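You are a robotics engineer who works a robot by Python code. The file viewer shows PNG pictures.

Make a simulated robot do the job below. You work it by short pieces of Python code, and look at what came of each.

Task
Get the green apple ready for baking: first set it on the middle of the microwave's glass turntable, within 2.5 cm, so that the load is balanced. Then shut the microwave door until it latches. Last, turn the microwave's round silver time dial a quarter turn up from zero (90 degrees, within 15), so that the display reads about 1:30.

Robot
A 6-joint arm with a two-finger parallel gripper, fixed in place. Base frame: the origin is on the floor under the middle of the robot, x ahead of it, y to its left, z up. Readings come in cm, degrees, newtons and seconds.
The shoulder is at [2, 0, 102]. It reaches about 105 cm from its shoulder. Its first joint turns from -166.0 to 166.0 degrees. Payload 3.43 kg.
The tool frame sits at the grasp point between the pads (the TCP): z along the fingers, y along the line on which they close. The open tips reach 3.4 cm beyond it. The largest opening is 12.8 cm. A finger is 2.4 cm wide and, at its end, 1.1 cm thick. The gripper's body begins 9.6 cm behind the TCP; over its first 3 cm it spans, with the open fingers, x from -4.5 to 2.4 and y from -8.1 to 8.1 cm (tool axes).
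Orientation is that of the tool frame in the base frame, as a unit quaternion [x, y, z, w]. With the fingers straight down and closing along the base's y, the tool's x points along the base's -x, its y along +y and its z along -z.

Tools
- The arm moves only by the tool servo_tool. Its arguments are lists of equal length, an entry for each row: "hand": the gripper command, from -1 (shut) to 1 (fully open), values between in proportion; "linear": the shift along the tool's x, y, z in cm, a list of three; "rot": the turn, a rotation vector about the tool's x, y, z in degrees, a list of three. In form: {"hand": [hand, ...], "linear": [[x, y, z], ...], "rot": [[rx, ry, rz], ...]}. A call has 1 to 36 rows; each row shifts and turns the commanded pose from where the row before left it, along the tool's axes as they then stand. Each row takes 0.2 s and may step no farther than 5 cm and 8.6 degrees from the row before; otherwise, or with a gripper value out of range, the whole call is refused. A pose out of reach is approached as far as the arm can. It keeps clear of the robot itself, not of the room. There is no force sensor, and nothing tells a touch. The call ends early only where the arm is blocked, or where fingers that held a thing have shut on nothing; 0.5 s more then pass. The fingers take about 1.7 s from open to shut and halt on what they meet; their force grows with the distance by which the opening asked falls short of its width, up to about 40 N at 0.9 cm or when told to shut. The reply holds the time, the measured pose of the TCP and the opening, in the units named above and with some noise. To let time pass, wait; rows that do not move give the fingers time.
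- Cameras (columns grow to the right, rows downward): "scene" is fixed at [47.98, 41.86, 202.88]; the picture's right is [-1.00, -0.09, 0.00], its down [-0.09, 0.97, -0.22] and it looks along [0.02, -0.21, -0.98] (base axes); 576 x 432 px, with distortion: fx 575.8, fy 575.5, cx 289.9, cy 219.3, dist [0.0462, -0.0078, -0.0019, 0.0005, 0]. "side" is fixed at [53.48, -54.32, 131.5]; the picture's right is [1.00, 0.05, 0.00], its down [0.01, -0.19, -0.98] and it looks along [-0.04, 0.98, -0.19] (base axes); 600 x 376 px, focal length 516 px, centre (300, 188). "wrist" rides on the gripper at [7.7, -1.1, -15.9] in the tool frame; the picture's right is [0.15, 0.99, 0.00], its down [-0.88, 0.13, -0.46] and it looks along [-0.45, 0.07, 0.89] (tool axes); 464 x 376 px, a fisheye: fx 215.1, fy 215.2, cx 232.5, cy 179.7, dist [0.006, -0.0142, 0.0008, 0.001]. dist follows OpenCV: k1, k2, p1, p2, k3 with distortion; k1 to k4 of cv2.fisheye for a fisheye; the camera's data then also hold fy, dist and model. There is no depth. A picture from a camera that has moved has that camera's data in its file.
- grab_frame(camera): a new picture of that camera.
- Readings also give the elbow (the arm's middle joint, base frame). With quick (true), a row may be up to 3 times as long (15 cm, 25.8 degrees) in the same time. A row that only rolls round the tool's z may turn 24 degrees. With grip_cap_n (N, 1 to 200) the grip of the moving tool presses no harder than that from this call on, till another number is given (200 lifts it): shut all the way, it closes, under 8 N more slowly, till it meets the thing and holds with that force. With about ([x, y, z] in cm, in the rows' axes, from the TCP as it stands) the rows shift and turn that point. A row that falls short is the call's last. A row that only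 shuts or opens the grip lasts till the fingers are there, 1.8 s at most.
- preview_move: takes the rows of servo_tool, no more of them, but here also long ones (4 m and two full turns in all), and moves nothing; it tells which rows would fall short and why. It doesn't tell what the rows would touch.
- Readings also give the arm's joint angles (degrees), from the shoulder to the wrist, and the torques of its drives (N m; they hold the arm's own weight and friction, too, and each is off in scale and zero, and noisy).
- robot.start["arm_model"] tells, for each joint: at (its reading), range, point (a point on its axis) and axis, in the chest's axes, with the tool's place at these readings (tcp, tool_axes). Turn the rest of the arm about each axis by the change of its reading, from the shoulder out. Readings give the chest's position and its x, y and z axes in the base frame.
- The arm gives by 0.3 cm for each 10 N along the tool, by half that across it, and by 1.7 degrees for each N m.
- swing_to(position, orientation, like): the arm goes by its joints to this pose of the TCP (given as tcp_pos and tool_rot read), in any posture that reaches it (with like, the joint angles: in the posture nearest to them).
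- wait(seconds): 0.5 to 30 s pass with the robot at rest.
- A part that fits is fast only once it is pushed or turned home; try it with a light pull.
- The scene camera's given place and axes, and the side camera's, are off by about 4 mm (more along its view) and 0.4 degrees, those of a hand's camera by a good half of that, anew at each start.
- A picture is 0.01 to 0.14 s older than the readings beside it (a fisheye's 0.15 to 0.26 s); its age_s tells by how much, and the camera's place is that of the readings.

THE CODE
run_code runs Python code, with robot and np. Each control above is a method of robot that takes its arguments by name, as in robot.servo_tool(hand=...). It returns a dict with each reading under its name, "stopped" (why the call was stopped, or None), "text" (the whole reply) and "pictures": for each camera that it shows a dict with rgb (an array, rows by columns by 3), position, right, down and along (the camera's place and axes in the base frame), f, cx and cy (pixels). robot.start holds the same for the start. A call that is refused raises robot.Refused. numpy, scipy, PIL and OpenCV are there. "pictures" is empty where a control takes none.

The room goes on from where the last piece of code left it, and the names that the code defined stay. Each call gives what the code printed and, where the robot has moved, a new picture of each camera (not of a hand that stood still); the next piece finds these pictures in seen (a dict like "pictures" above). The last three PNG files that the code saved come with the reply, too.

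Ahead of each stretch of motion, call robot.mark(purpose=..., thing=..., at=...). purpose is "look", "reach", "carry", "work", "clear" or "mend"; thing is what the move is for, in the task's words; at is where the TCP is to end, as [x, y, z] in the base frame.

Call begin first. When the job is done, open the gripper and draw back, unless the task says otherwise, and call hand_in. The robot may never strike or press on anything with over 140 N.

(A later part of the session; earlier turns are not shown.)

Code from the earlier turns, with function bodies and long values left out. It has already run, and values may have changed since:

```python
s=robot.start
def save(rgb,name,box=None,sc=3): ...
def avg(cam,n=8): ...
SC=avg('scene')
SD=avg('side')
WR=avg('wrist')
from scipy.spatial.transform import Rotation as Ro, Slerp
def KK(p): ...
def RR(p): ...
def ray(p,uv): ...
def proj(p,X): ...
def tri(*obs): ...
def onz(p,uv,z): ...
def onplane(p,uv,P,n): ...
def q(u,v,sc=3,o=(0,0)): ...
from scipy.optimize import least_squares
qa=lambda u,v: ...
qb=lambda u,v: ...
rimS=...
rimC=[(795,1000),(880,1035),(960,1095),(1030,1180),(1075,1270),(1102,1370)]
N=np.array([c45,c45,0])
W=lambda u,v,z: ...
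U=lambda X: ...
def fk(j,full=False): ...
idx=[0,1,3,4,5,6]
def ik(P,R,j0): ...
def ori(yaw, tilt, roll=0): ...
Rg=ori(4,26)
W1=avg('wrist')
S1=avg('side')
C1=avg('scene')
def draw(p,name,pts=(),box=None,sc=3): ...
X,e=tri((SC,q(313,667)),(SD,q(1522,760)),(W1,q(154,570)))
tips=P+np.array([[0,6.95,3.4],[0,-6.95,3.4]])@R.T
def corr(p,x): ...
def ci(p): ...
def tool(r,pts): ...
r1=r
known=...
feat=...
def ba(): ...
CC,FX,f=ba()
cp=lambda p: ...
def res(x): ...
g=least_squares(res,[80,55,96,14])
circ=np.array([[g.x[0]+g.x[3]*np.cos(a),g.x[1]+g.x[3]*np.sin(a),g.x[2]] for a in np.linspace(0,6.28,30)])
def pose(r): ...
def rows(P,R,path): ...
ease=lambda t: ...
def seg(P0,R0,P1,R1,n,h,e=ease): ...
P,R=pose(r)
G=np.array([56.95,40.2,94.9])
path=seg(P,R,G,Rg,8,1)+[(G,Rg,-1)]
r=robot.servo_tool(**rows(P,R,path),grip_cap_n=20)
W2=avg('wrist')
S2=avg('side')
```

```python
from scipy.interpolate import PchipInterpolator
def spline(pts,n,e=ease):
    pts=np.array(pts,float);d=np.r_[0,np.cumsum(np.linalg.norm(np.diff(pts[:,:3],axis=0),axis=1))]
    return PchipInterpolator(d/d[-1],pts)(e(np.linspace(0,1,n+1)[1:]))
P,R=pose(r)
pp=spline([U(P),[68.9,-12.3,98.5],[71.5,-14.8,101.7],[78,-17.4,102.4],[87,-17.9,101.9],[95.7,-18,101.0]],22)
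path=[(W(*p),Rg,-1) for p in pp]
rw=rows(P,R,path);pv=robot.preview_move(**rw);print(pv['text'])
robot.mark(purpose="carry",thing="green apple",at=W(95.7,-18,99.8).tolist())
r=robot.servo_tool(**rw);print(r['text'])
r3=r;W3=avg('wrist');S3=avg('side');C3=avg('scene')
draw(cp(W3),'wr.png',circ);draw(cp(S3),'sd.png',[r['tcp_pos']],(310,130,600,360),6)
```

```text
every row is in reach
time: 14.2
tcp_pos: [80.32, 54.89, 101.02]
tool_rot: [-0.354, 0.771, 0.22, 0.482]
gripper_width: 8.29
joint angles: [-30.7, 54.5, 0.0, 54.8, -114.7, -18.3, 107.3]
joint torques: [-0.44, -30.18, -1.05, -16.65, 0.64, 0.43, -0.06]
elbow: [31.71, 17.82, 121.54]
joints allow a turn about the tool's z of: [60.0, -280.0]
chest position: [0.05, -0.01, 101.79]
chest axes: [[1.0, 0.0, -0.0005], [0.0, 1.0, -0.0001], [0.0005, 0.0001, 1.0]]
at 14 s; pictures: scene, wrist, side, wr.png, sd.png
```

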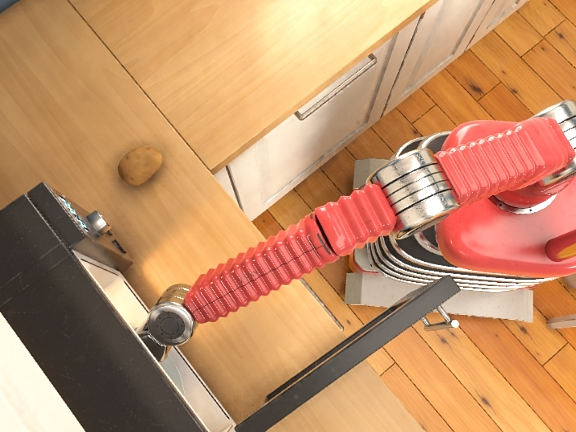

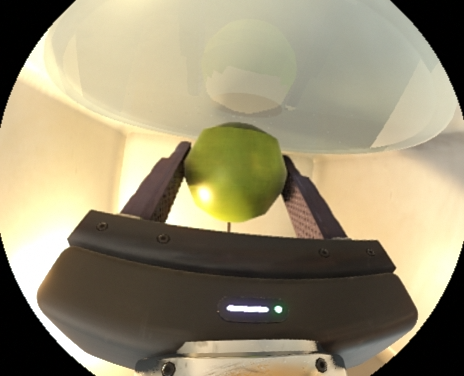

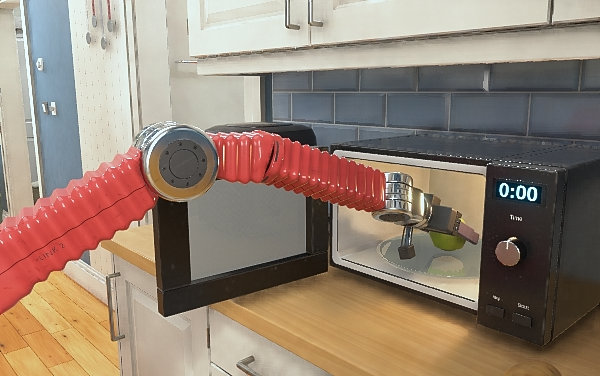

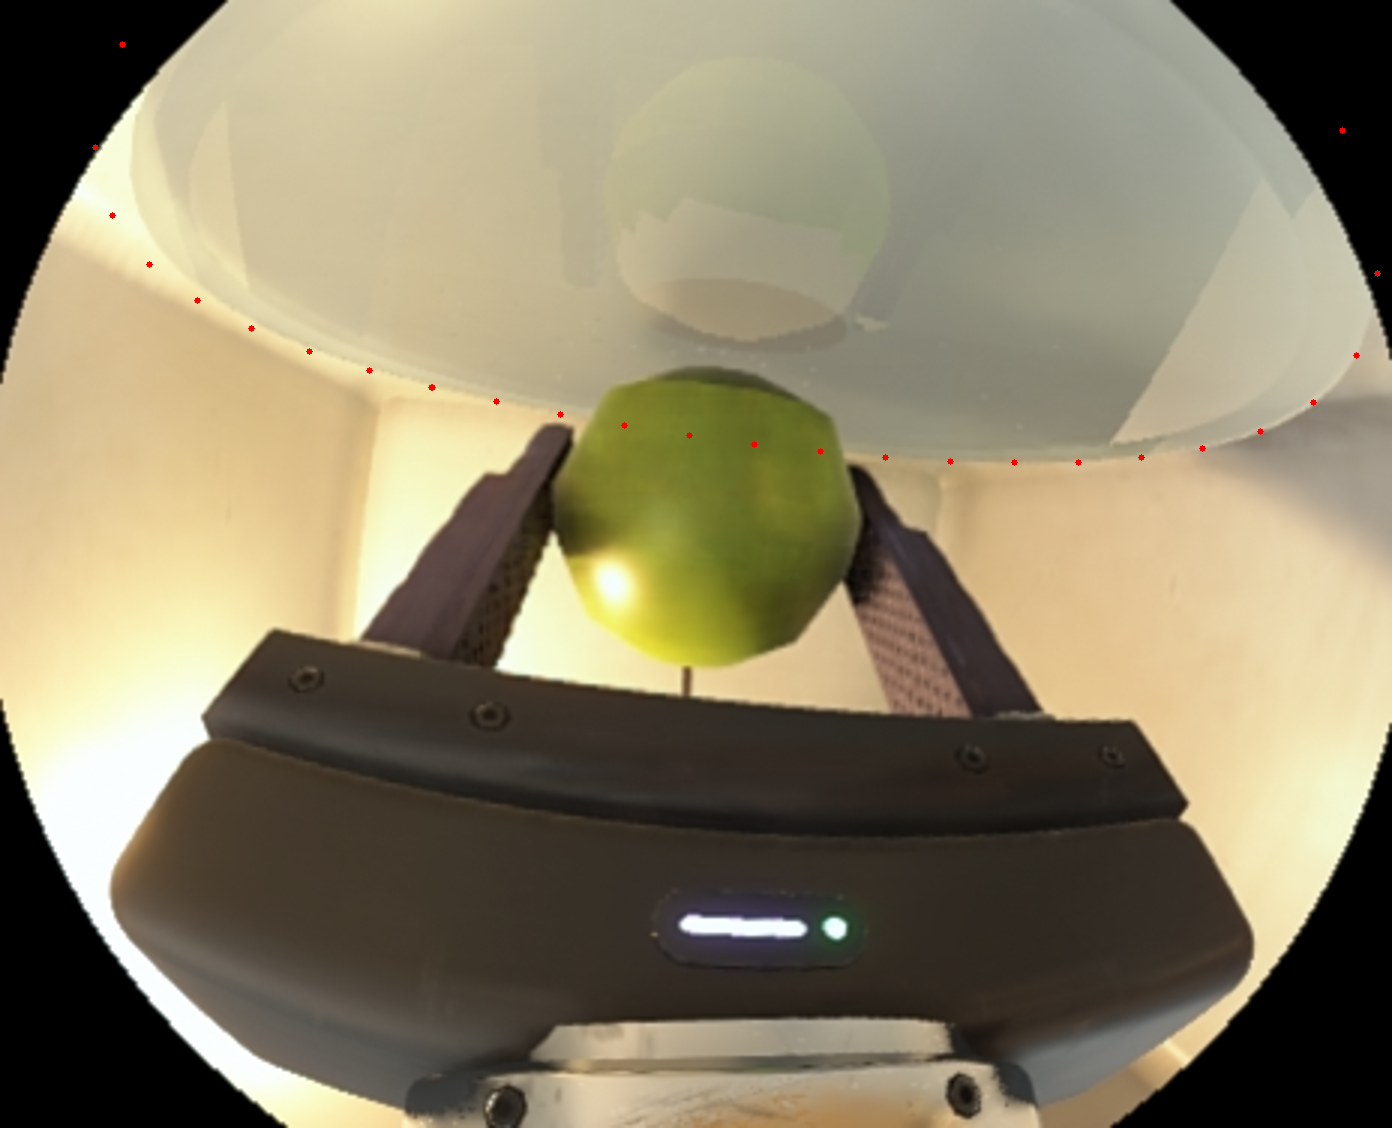

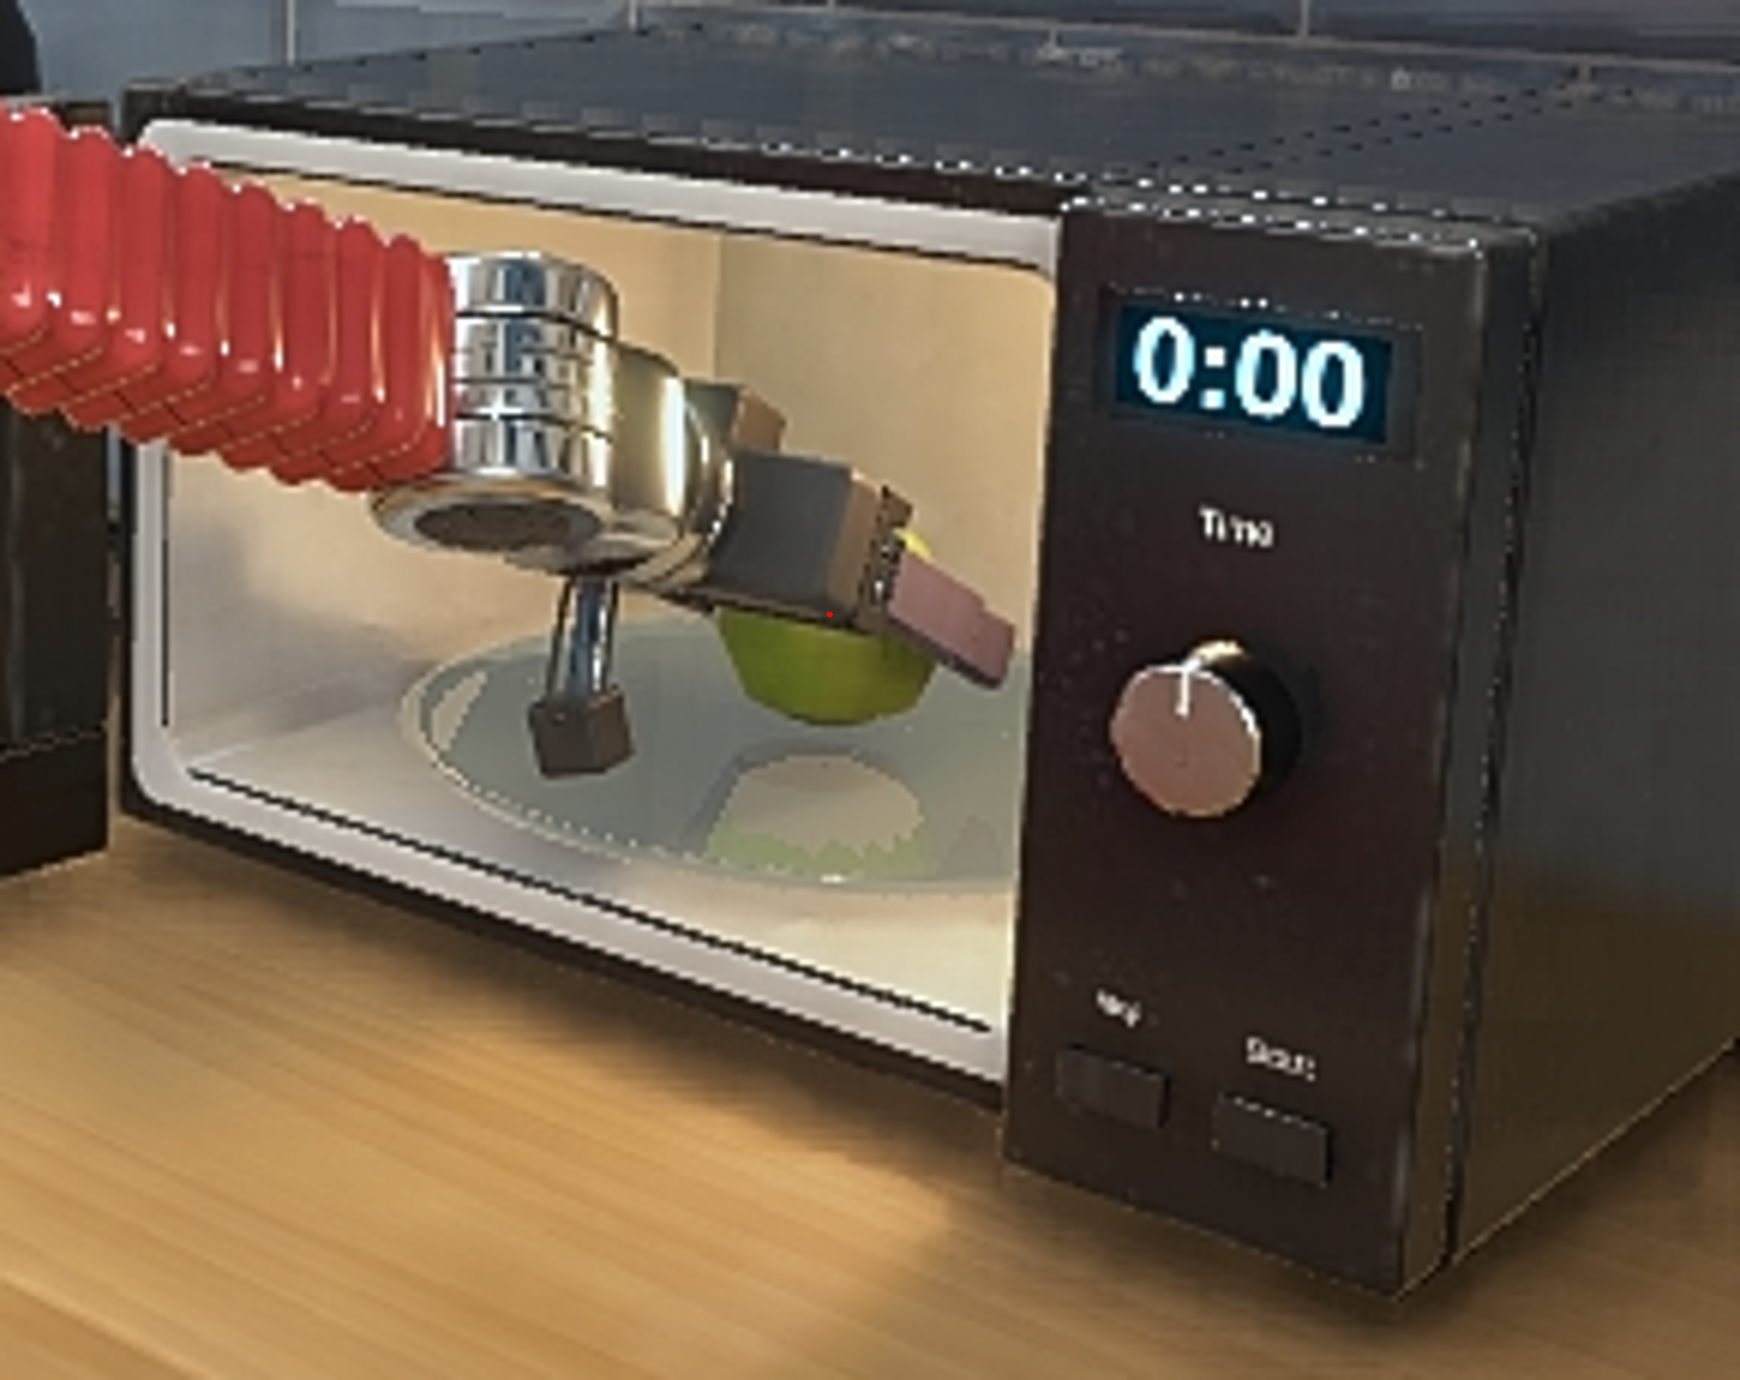

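```python
P,R=pose(r);w=cp(W3);nh=R[:,2]*[1,1,0];nh/=np.linalg.norm(nh)
a=(onplane(w,q(553,487),P,nh)+onplane(w,q(862,525),P,nh))/2;b=(onplane(w,q(605,190),P,nh)+onplane(w,q(890,222),P,nh))/2
print(U(a),U(b),(a[2]+b[2])/2)
a=onplane(w,q(690,667),P-1.5*nh,nh);b=onplane(w,q(755,56),P+1.5*nh,nh);print(U(a),U(b),(a[2]+b[2])/2)
a=onplane(w,q(722,366),P-1.5*nh,nh);b=onplane(w,q(735,339),P+1.5*nh,nh);print(U(a),U(b),(a[2]+b[2])/2)
rimW=[(131,150),(145,225),(200,282),(300,338),(400,374),(520,404),(900,459),(1000,463),(1100,461),(1200,448),(1290,412),(1345,365),(1372,300)]
def res(x):
    r=[]
    for uv in rimS: r.append((np.linalg.norm(onz(cp(SD),qa(*uv),x[2])[:2]-x[:2])-x[3])*.5)
    for uv in rimC: r.append(np.linalg.norm(onz(cp(SC),qb(*uv),x[2])[:2]-x[:2])-x[3])
    for uv in rimW: r.append((np.linalg.norm(onz(w,q(*uv),x[2])[:2]-x[:2])-x[3])*.5)
    return r
g=least_squares(res,[80,55,96,14]);print(g.x,U(g.x[:3]),g.fun)
print('hub',U(tri((w,q(742,313)),(cp(SD),qa(817,767)))[0]),'tcp',U(P))
draw(w,'a.png',[],(170,0,320,240),6)
```

```text
[ 95.6  -17.81 100.48] [ 95.6  -17.81  91.51] 95.99372052253482
[ 94.11 -18.   104.5 ] [ 97.12 -18.11  84.27] 94.38442371110335
[ 94.12 -18.21  97.09] [ 97.08 -17.52  95.41] 96.25112421073163
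[80.22 54.96 96.46 15.1 ] [ 95.59 -17.86  96.46] [-0.36 -0.23 -0.06  0.07  0.17  0.11  0.08  0.03 -0.34 -0.06  0.14  0.15  0.06  0.01 -0.04  0.11  0.22  0.19  0.12  0.03 -0.05 -0.16 -0.14 -0.24
 -0.28 -0.15 -0.05  0.29  0.12  0.02 -0.06 -0.16 -0.1  -0.06]
hub [ 95.94 -17.6   95.03] tcp [ 95.61 -17.98 101.02]
at 14 s; pictures: a.png
```

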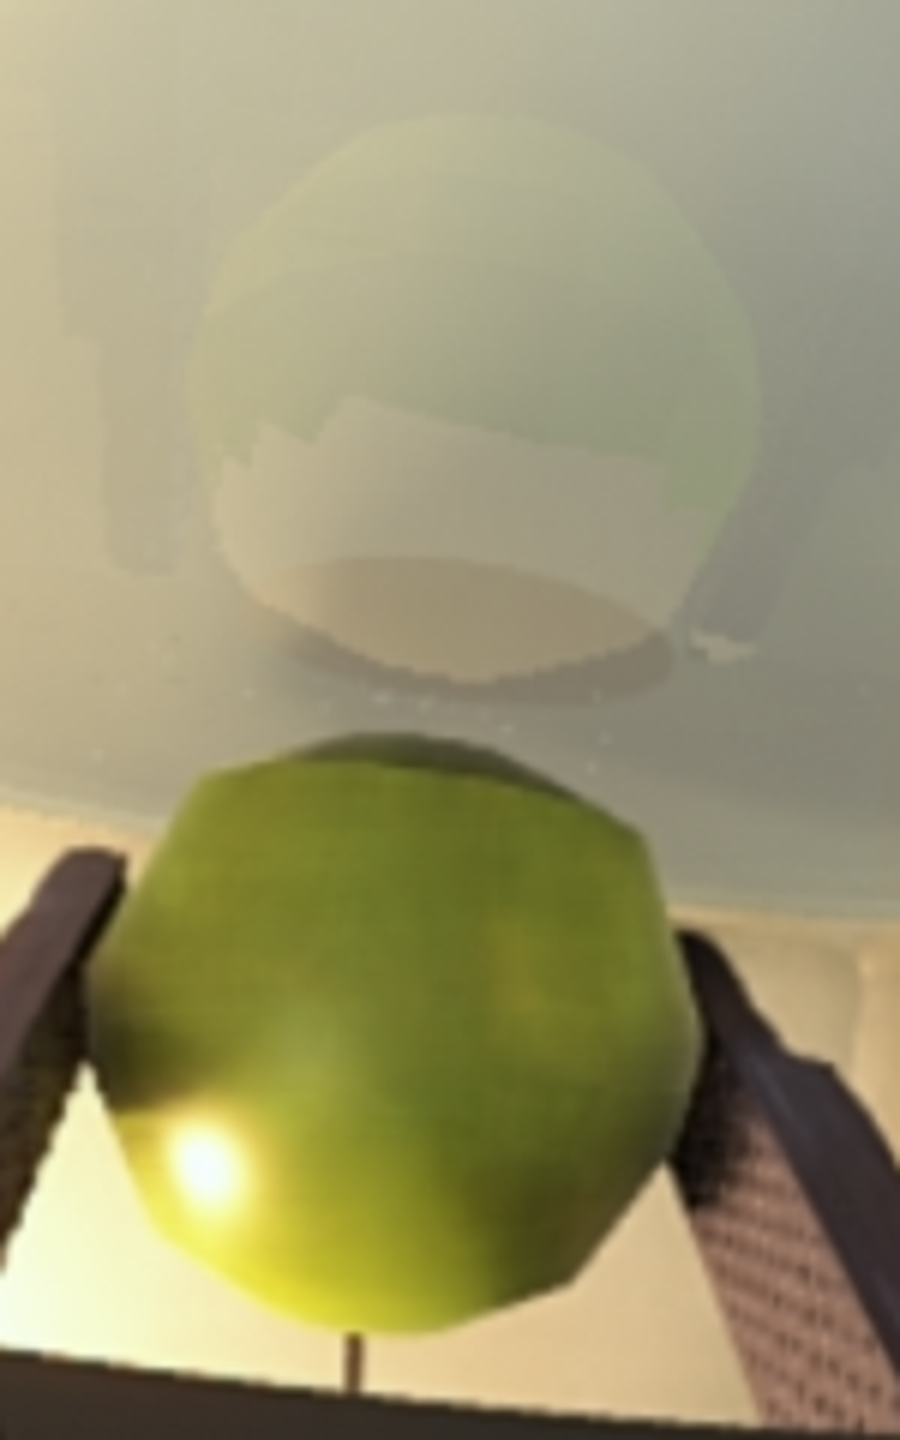

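```python
P,R=pose(r)
T=W(95.75,-17.9,99.85)
r=robot.servo_tool(**rows(P,R,seg(P,R,T,R,4,-1)));print(r['text'])
W4=avg('wrist');S4=avg('side')
draw(cp(W4),'a.png',[],(150,0,330,240),5);draw(cp(S4),'sd.png',[],(370,190,500,300),8)
```

```text
time: 15.1
tcp_pos: [80.45, 55.02, 100.15]
tool_rot: [-0.353, 0.77, 0.22, 0.483]
gripper_width: 8.29
joint angles: [-30.8, 55.3, 0.0, 54.8, -112.3, -17.9, 105.0]
joint torques: [-0.35, -27.44, -0.6, -14.37, 0.18, 0.22, -0.02]
elbow: [32.11, 18.14, 121.42]
joints allow a turn about the tool's z of: [70.0, -270.0]
chest position: [0.04, -0.02, 101.79]
chest axes: [[1.0, 0.0, -0.0004], [0.0, 1.0, 0.0], [0.0004, 0.0, 1.0]]
at 15 s; pictures: scene, wrist, side, a.png, sd.png
```

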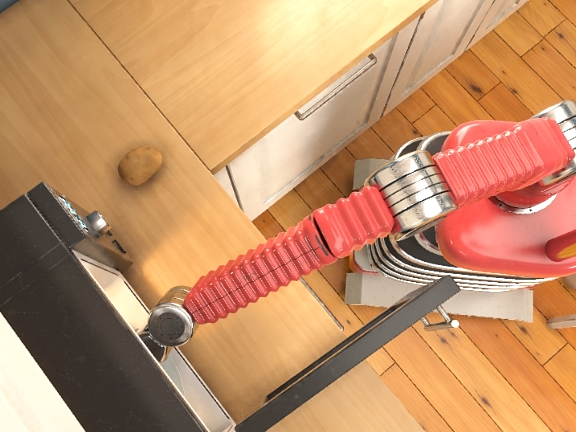

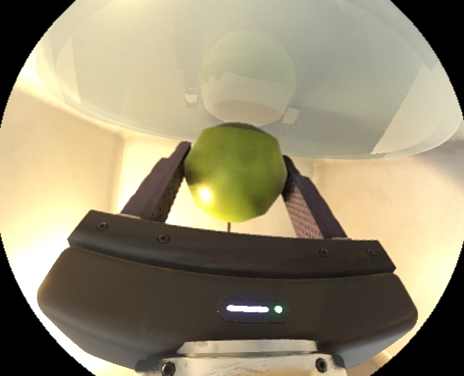

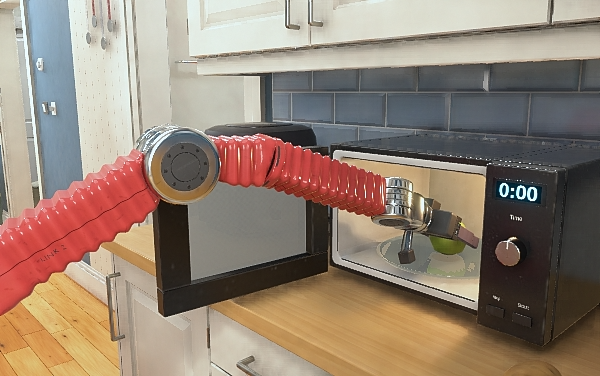

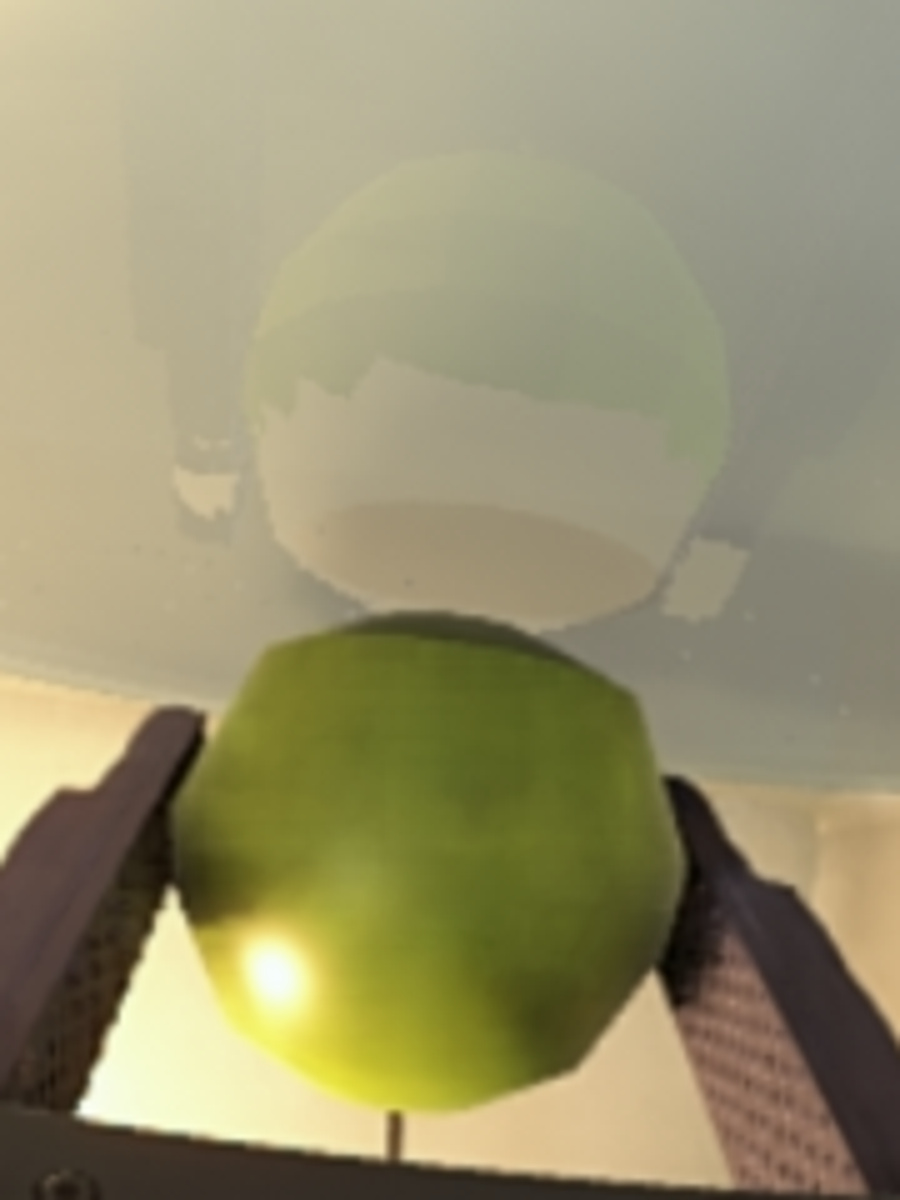

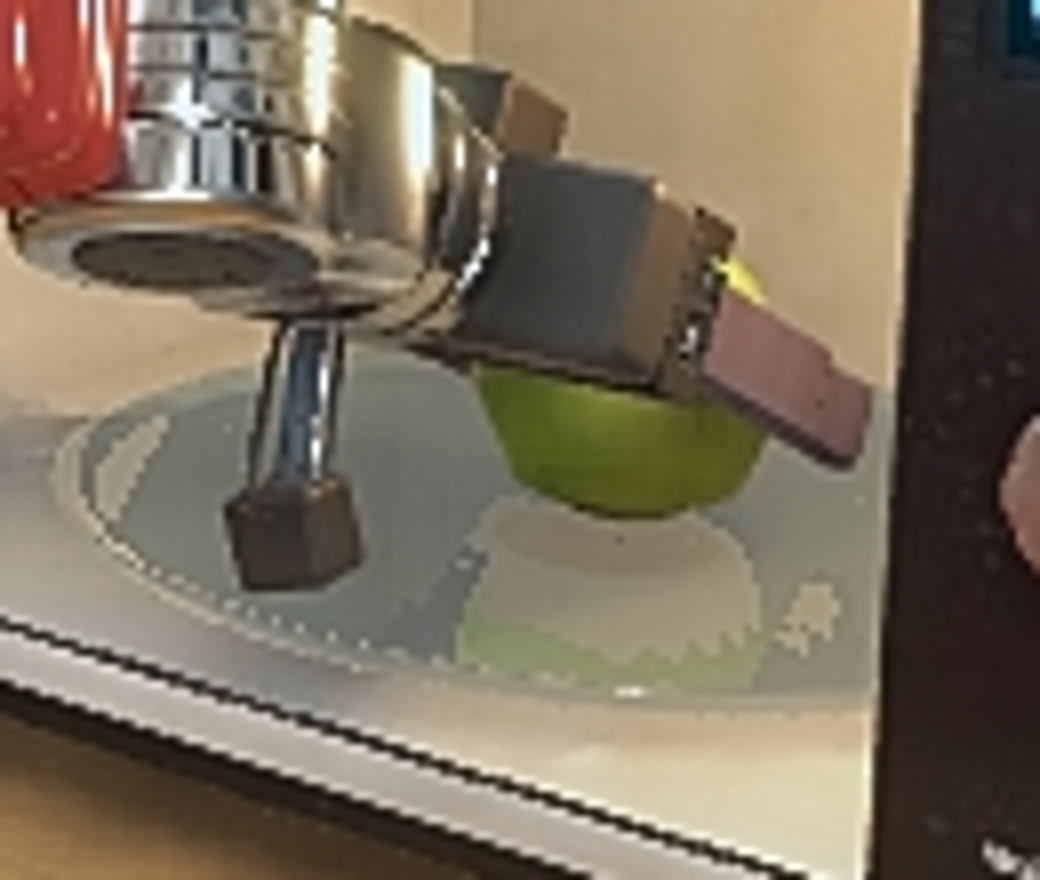

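```python
print([U(onz(cp(SC),q(*u),119.6)) for u in [(1346,826),(1381,870),(706,1283),(790,1295)]],U(onz(cp(SC),q(1364,971),115)))
HG=np.array([76.0,1.5,0])
def dax(a):
    a=np.radians(a);return np.array([-np.sin(a),-np.cos(a),0]),np.array([-np.cos(a),np.sin(a),0])  # radial, outward
def boxd(X,lo,hi):
    lo=np.array(lo);hi=np.array(hi);d=np.maximum(lo-X,X-hi);return np.linalg.norm(np.maximum(d,0),axis=1)+np.minimum(d.max(1),0)
def doord(X,a):
    e,n=dax(a);Y=np.c_[(X-HG)@e,(X-HG)@n,X[:,2]]
    return np.minimum(boxd(Y,[0,-2.7,92.3],[37.5,0,119.7]),boxd(Y,[33.5,0,97],[35.6,4.9,115.5]))
def envd(X):
    bs=[([78.7,-47,117.2],[117,1.7,120]),([78.7,-47,91],[117,1.7,94.9]),([78.7,-1.3,91],[117,1.7,120]),([75.9,-47,91],[117,-34.6,120]),([52.8,-150,0],[120,65,91.2]),([80.4,-33,91],[111,-3,96.5]),([59,-54.5,91],[68,-47,97])]
    return np.min([boxd(X,*b) for b in bs],0)
def grid(lo,hi,n=5): return np.array(np.meshgrid(*[np.linspace(a,b,n) for a,b in zip(lo,hi)])).reshape(3,-1).T
body=np.r_[grid([-2.5,-8.1,-15],[2.5,8.1,-9.6],7),grid([-4.6,-2,-13.5],[-2,2,-9.6]),grid([6.5,-2.7,-17.5],[10,.5,-14.2]),grid([-3.5,-3.5,-22],[3.5,3.5,-15]),grid([3,-1.5,-17],[7,0,-15.5],3)]
def fing(h):
    g=(h+1)*3.2;a=grid([-1.2,g,-9.6],[1.2,g+1.2,3.4],8);return np.r_[a,a*[1,-1,1]]
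def check(path,j,angs=None):
    for i,(p,R,h) in enumerate(path):
        a=95.2 if angs is None else angs[i]
        j,e=ik(p,R,j);_,_,pts=fk(j,True)
        arm=U(np.r_[np.linspace(pts[1],pts[3],10),np.linspace(pts[4],pts[5],10)])
        B=U(p+body@R.T);F=U(p+fing(h)@R.T)
        print(i,U(p),j[idx].round(0),'door f/b/a %.1f %.1f %.1f env %.1f %.1f'%(doord(F,a).min(),doord(B,a).min(),doord(arm,a).min()-6,envd(np.r_[F,B]).min(),envd(arm).min()-6))
    return j
P,R=pose(r)
wp=[[*U(P),4,26],[85,-18.3,101.7,4,26],[73,-19,103.5,-1,25],[63.5,-19,109,-17,22],[55,-14.5,120.5,-32,19],[49.5,-3,125,-36,19],[45.5,7.5,123.8,-36,20],[44.3,10.3,120.5,-36,20],[44.3,10,117.7,-36,20]]
pp=spline(wp,30,lambda t:.55*t+.45*ease(t))
path=[(W(*p[:3]),ori(p[3],p[4]),.8 if p[0]>80 else -1) for p in pp]
jE=check(path,r['joint angles'])
print(robot.preview_move(**rows(P,R,path))['text'])
```

```text
[array([ 38.69,   2.31, 119.6 ]), array([ 38.86,   4.93, 119.6 ]), array([ 75.71,  -1.11, 119.6 ]), array([ 73.08,   1.76, 119.6 ])] [ 41.67   8.58 115.  ]
0 [ 94.22 -18.01 100.37] [ -31.   52.   60. -105.  -17.   98.] door f/b/a 13.7 10.3 7.2 env 1.3 3.1
1 [ 92.45 -18.05 100.62] [-30.  49.  66. -98. -17.  90.] door f/b/a 12.7 9.9 8.1 env 1.6 4.4
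2 [ 90.49 -18.11 100.9 ] [-30.  46.  71. -91. -17.  82.] door f/b/a 11.8 9.8 9.4 env 1.8 5.9
3 [ 88.34 -18.18 101.21] [-29.  43.  77. -84. -18.  75.] door f/b/a 11.1 9.7 10.1 env 2.1 7.8
4 [ 86.01 -18.26 101.55] [-29.  40.  82. -78. -19.  68.] door f/b/a 10.8 9.6 10.6 env 2.5 9.9
5 [ 83.5  -18.37 101.91] [-28.  36.  87. -73. -20.  62.] door f/b/a 10.7 9.6 11.0 env 2.8 12.2
6 [ 80.79 -18.56 102.24] [-27.  33.  93. -67. -21.  56.] door f/b/a 10.7 9.9 11.4 env 3.2 14.9
7 [ 77.94 -18.78 102.6 ] [-26.  29.  99. -61. -21.  50.] door f/b/a 16.5 10.2 11.5 env 3.5 16.2
8 [ 75.02 -18.95 103.06] [-26.  25. 105. -54. -22.  44.] door f/b/a 16.6 10.4 11.5 env 4.9 16.6
9 [ 72.12 -19.   103.75] [-26.  21. 110. -47. -22.  38.] door f/b/a 16.7 10.4 11.3 env 7.4 17.4
10 [ 69.16 -19.   105.04] [-26.  16. 116. -35. -21.  28.] door f/b/a 17.0 10.0 10.3 env 10.3 18.9
11 [ 66.26 -19.   106.84] [-28.  11. 121. -15. -19.  12.] door f/b/a 16.4 8.9 8.9 env 12.4 21.1
12 [ 63.66 -19.   108.86] [-30.   6. 124.   4. -18.  -4.] door f/b/a 15.8 7.9 7.6 env 14.1 23.4
13 [ 61.42 -18.72 111.24] [-32.   1. 126.  24. -18. -20.] door f/b/a 15.1 7.0 6.4 env 14.8 26.0
14 [ 59.38 -17.9  114.16] [-35.  -3. 127.  47. -19. -41.] door f/b/a 13.8 5.5 4.7 env 15.8 28.9
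15 [ 57.51 -16.68 117.11] [-39.  -8. 127.  68. -22. -58.] door f/b/a 12.3 3.7 3.7 env 17.4 31.9
16 [ 55.81 -15.25 119.59] [-42. -11. 127.  81. -27. -70.] door f/b/a 10.8 3.1 4.1 env 19.2 34.5
17 [ 54.24 -13.61 121.27] [-46. -14. 127.  89. -32. -76.] door f/b/a 9.6 3.4 5.0 env 20.8 36.5
18 [ 52.83 -11.16 122.77] [-51. -16. 126.  95. -38. -80.] door f/b/a 8.1 2.5 6.4 env 22.4 38.3
19 [ 51.56  -8.19 124.02] [-58. -17. 126.  99. -45. -82.] door f/b/a 7.1 0.4 8.1 env 23.9 39.9
20 [ 50.37  -5.16 124.8 ] [-64. -17. 125. 101. -52. -82.] door f/b/a 6.1 1.5 9.7 env 25.2 41.1
21 [ 49.25  -2.4  125.  ] [-69. -17. 125. 102. -57. -82.] door f/b/a 4.8 3.8 11.3 env 26.3 41.7
22 [ 48.18   0.34 124.88] [-75. -17. 124. 103. -62. -80.] door f/b/a 3.2 6.0 13.0 env 27.3 42.2
23 [ 47.19   3.02 124.63] [-80. -16. 124. 104. -66. -79.] door f/b/a 2.7 6.1 14.9 env 28.3 42.6
24 [ 46.32   5.4  124.28] [-84. -15. 123. 105. -70. -77.] door f/b/a 2.3 6.8 16.6 env 29.2 42.8
25 [ 45.57   7.34 123.85] [-87. -14. 122. 106. -73. -76.] door f/b/a 1.9 7.7 18.0 env 30.1 42.9
26 [ 44.83   9.08 122.75] [-90. -12. 123. 106. -75. -73.] door f/b/a 2.4 8.4 19.1 env 29.7 42.4
27 [ 44.33  10.22 120.99] [-92. -11. 124. 106. -76. -70.] door f/b/a 3.1 8.7 19.4 env 28.0 41.2
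28 [ 44.3   10.28 119.36] [-92. -10. 126. 105. -75. -67.] door f/b/a 2.6 8.2 18.8 env 26.5 39.9
29 [ 44.3  10.  117.7] [-92.  -9. 128. 105. -74. -65.] door f/b/a 1.2 7.5 17.8 env 24.8 38.6
every row is in reach
at 15 s; pictures: scene, wrist, side
```

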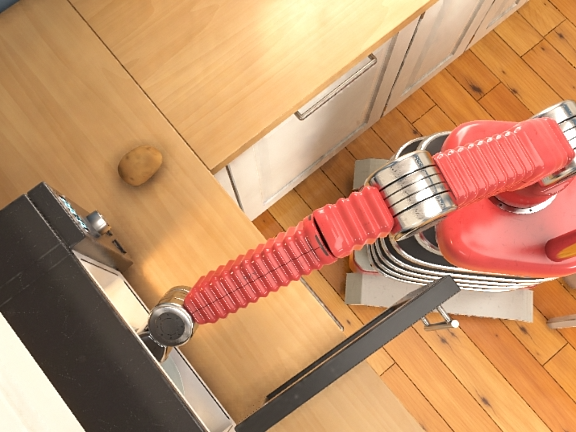

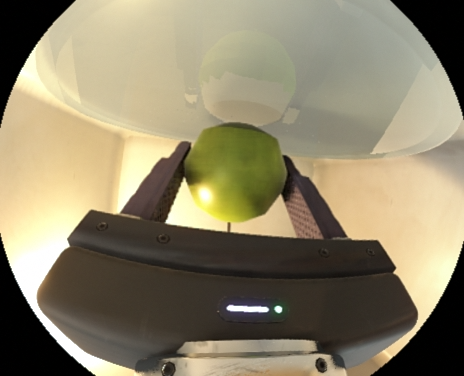

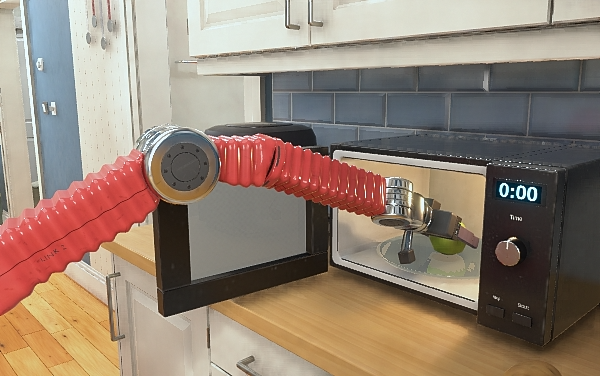

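```python
P,R=pose(r)
wp=[[*U(P),4,26],[86,-18.5,101.7,4,26],[74,-19,103.4,0,25]]
pp=spline(wp,11)
path=[(P,R,.85)]+[(W(*p[:3]),ori(p[3],p[4]),.85) for p in pp]
robot.mark(purpose="clear",thing="green apple",at=path[-1][0].tolist())
r=robot.servo_tool(**rows(P,R,path[:1]));print(r['text'])
assert r['gripper_width']>11
r=robot.servo_tool(**rows(*pose(r),path[1:]));print(r['text'])
r5=r;W5=avg('wrist');S5=avg('side')
circ=np.array([[g.x[0]+g.x[3]*np.cos(a),g.x[1]+g.x[3]*np.sin(a),g.x[2]] for a in np.linspace(0,6.28,30)])
mid=np.array([[g.x[0],g.x[1],99.9]])
draw(cp(W5),'wr.png',np.r_[circ,mid,[FX['dial']]]);draw(cp(S5),'sd.png',mid,(310,130,600,360),6)
```

```text
time: 16.5
tcp_pos: [80.5, 54.97, 99.9]
tool_rot: [-0.354, 0.771, 0.221, 0.481]
gripper_width: 11.87
joint angles: [-30.8, 55.4, 0.0, 54.9, -111.7, -17.8, 104.3]
joint torques: [-0.71, -28.99, -1.03, -15.18, 0.5, 0.2, -0.03]
elbow: [32.23, 17.77, 121.19]
joints allow a turn about the tool's z of: [70.0, -270.0]
chest position: [0.05, -0.01, 101.79]
chest axes: [[1.0, 0.0, -0.0005], [0.0, 1.0, -0.0001], [0.0005, 0.0001, 1.0]]
time: 19.1
tcp_pos: [65.53, 39.11, 103.2]
tool_rot: [-0.322, 0.779, 0.205, 0.498]
gripper_width: 11.87
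joint angles: [-25.9, 23.3, 0.0, 107.0, -51.6, -22.0, 41.1]
joint torques: [-1.16, -19.46, -0.58, -12.76, 0.25, -0.74, -0.03]
elbow: [19.36, 8.24, 137.11]
joints allow a turn about the tool's z of: [130.0, -210.0]
chest position: [0.04, -0.02, 101.79]
chest axes: [[1.0, 0.0, -0.0004], [0.0, 1.0, 0.0], [0.0004, 0.0, 1.0]]
at 19 s; pictures: scene, wrist, side, wr.png, sd.png
```

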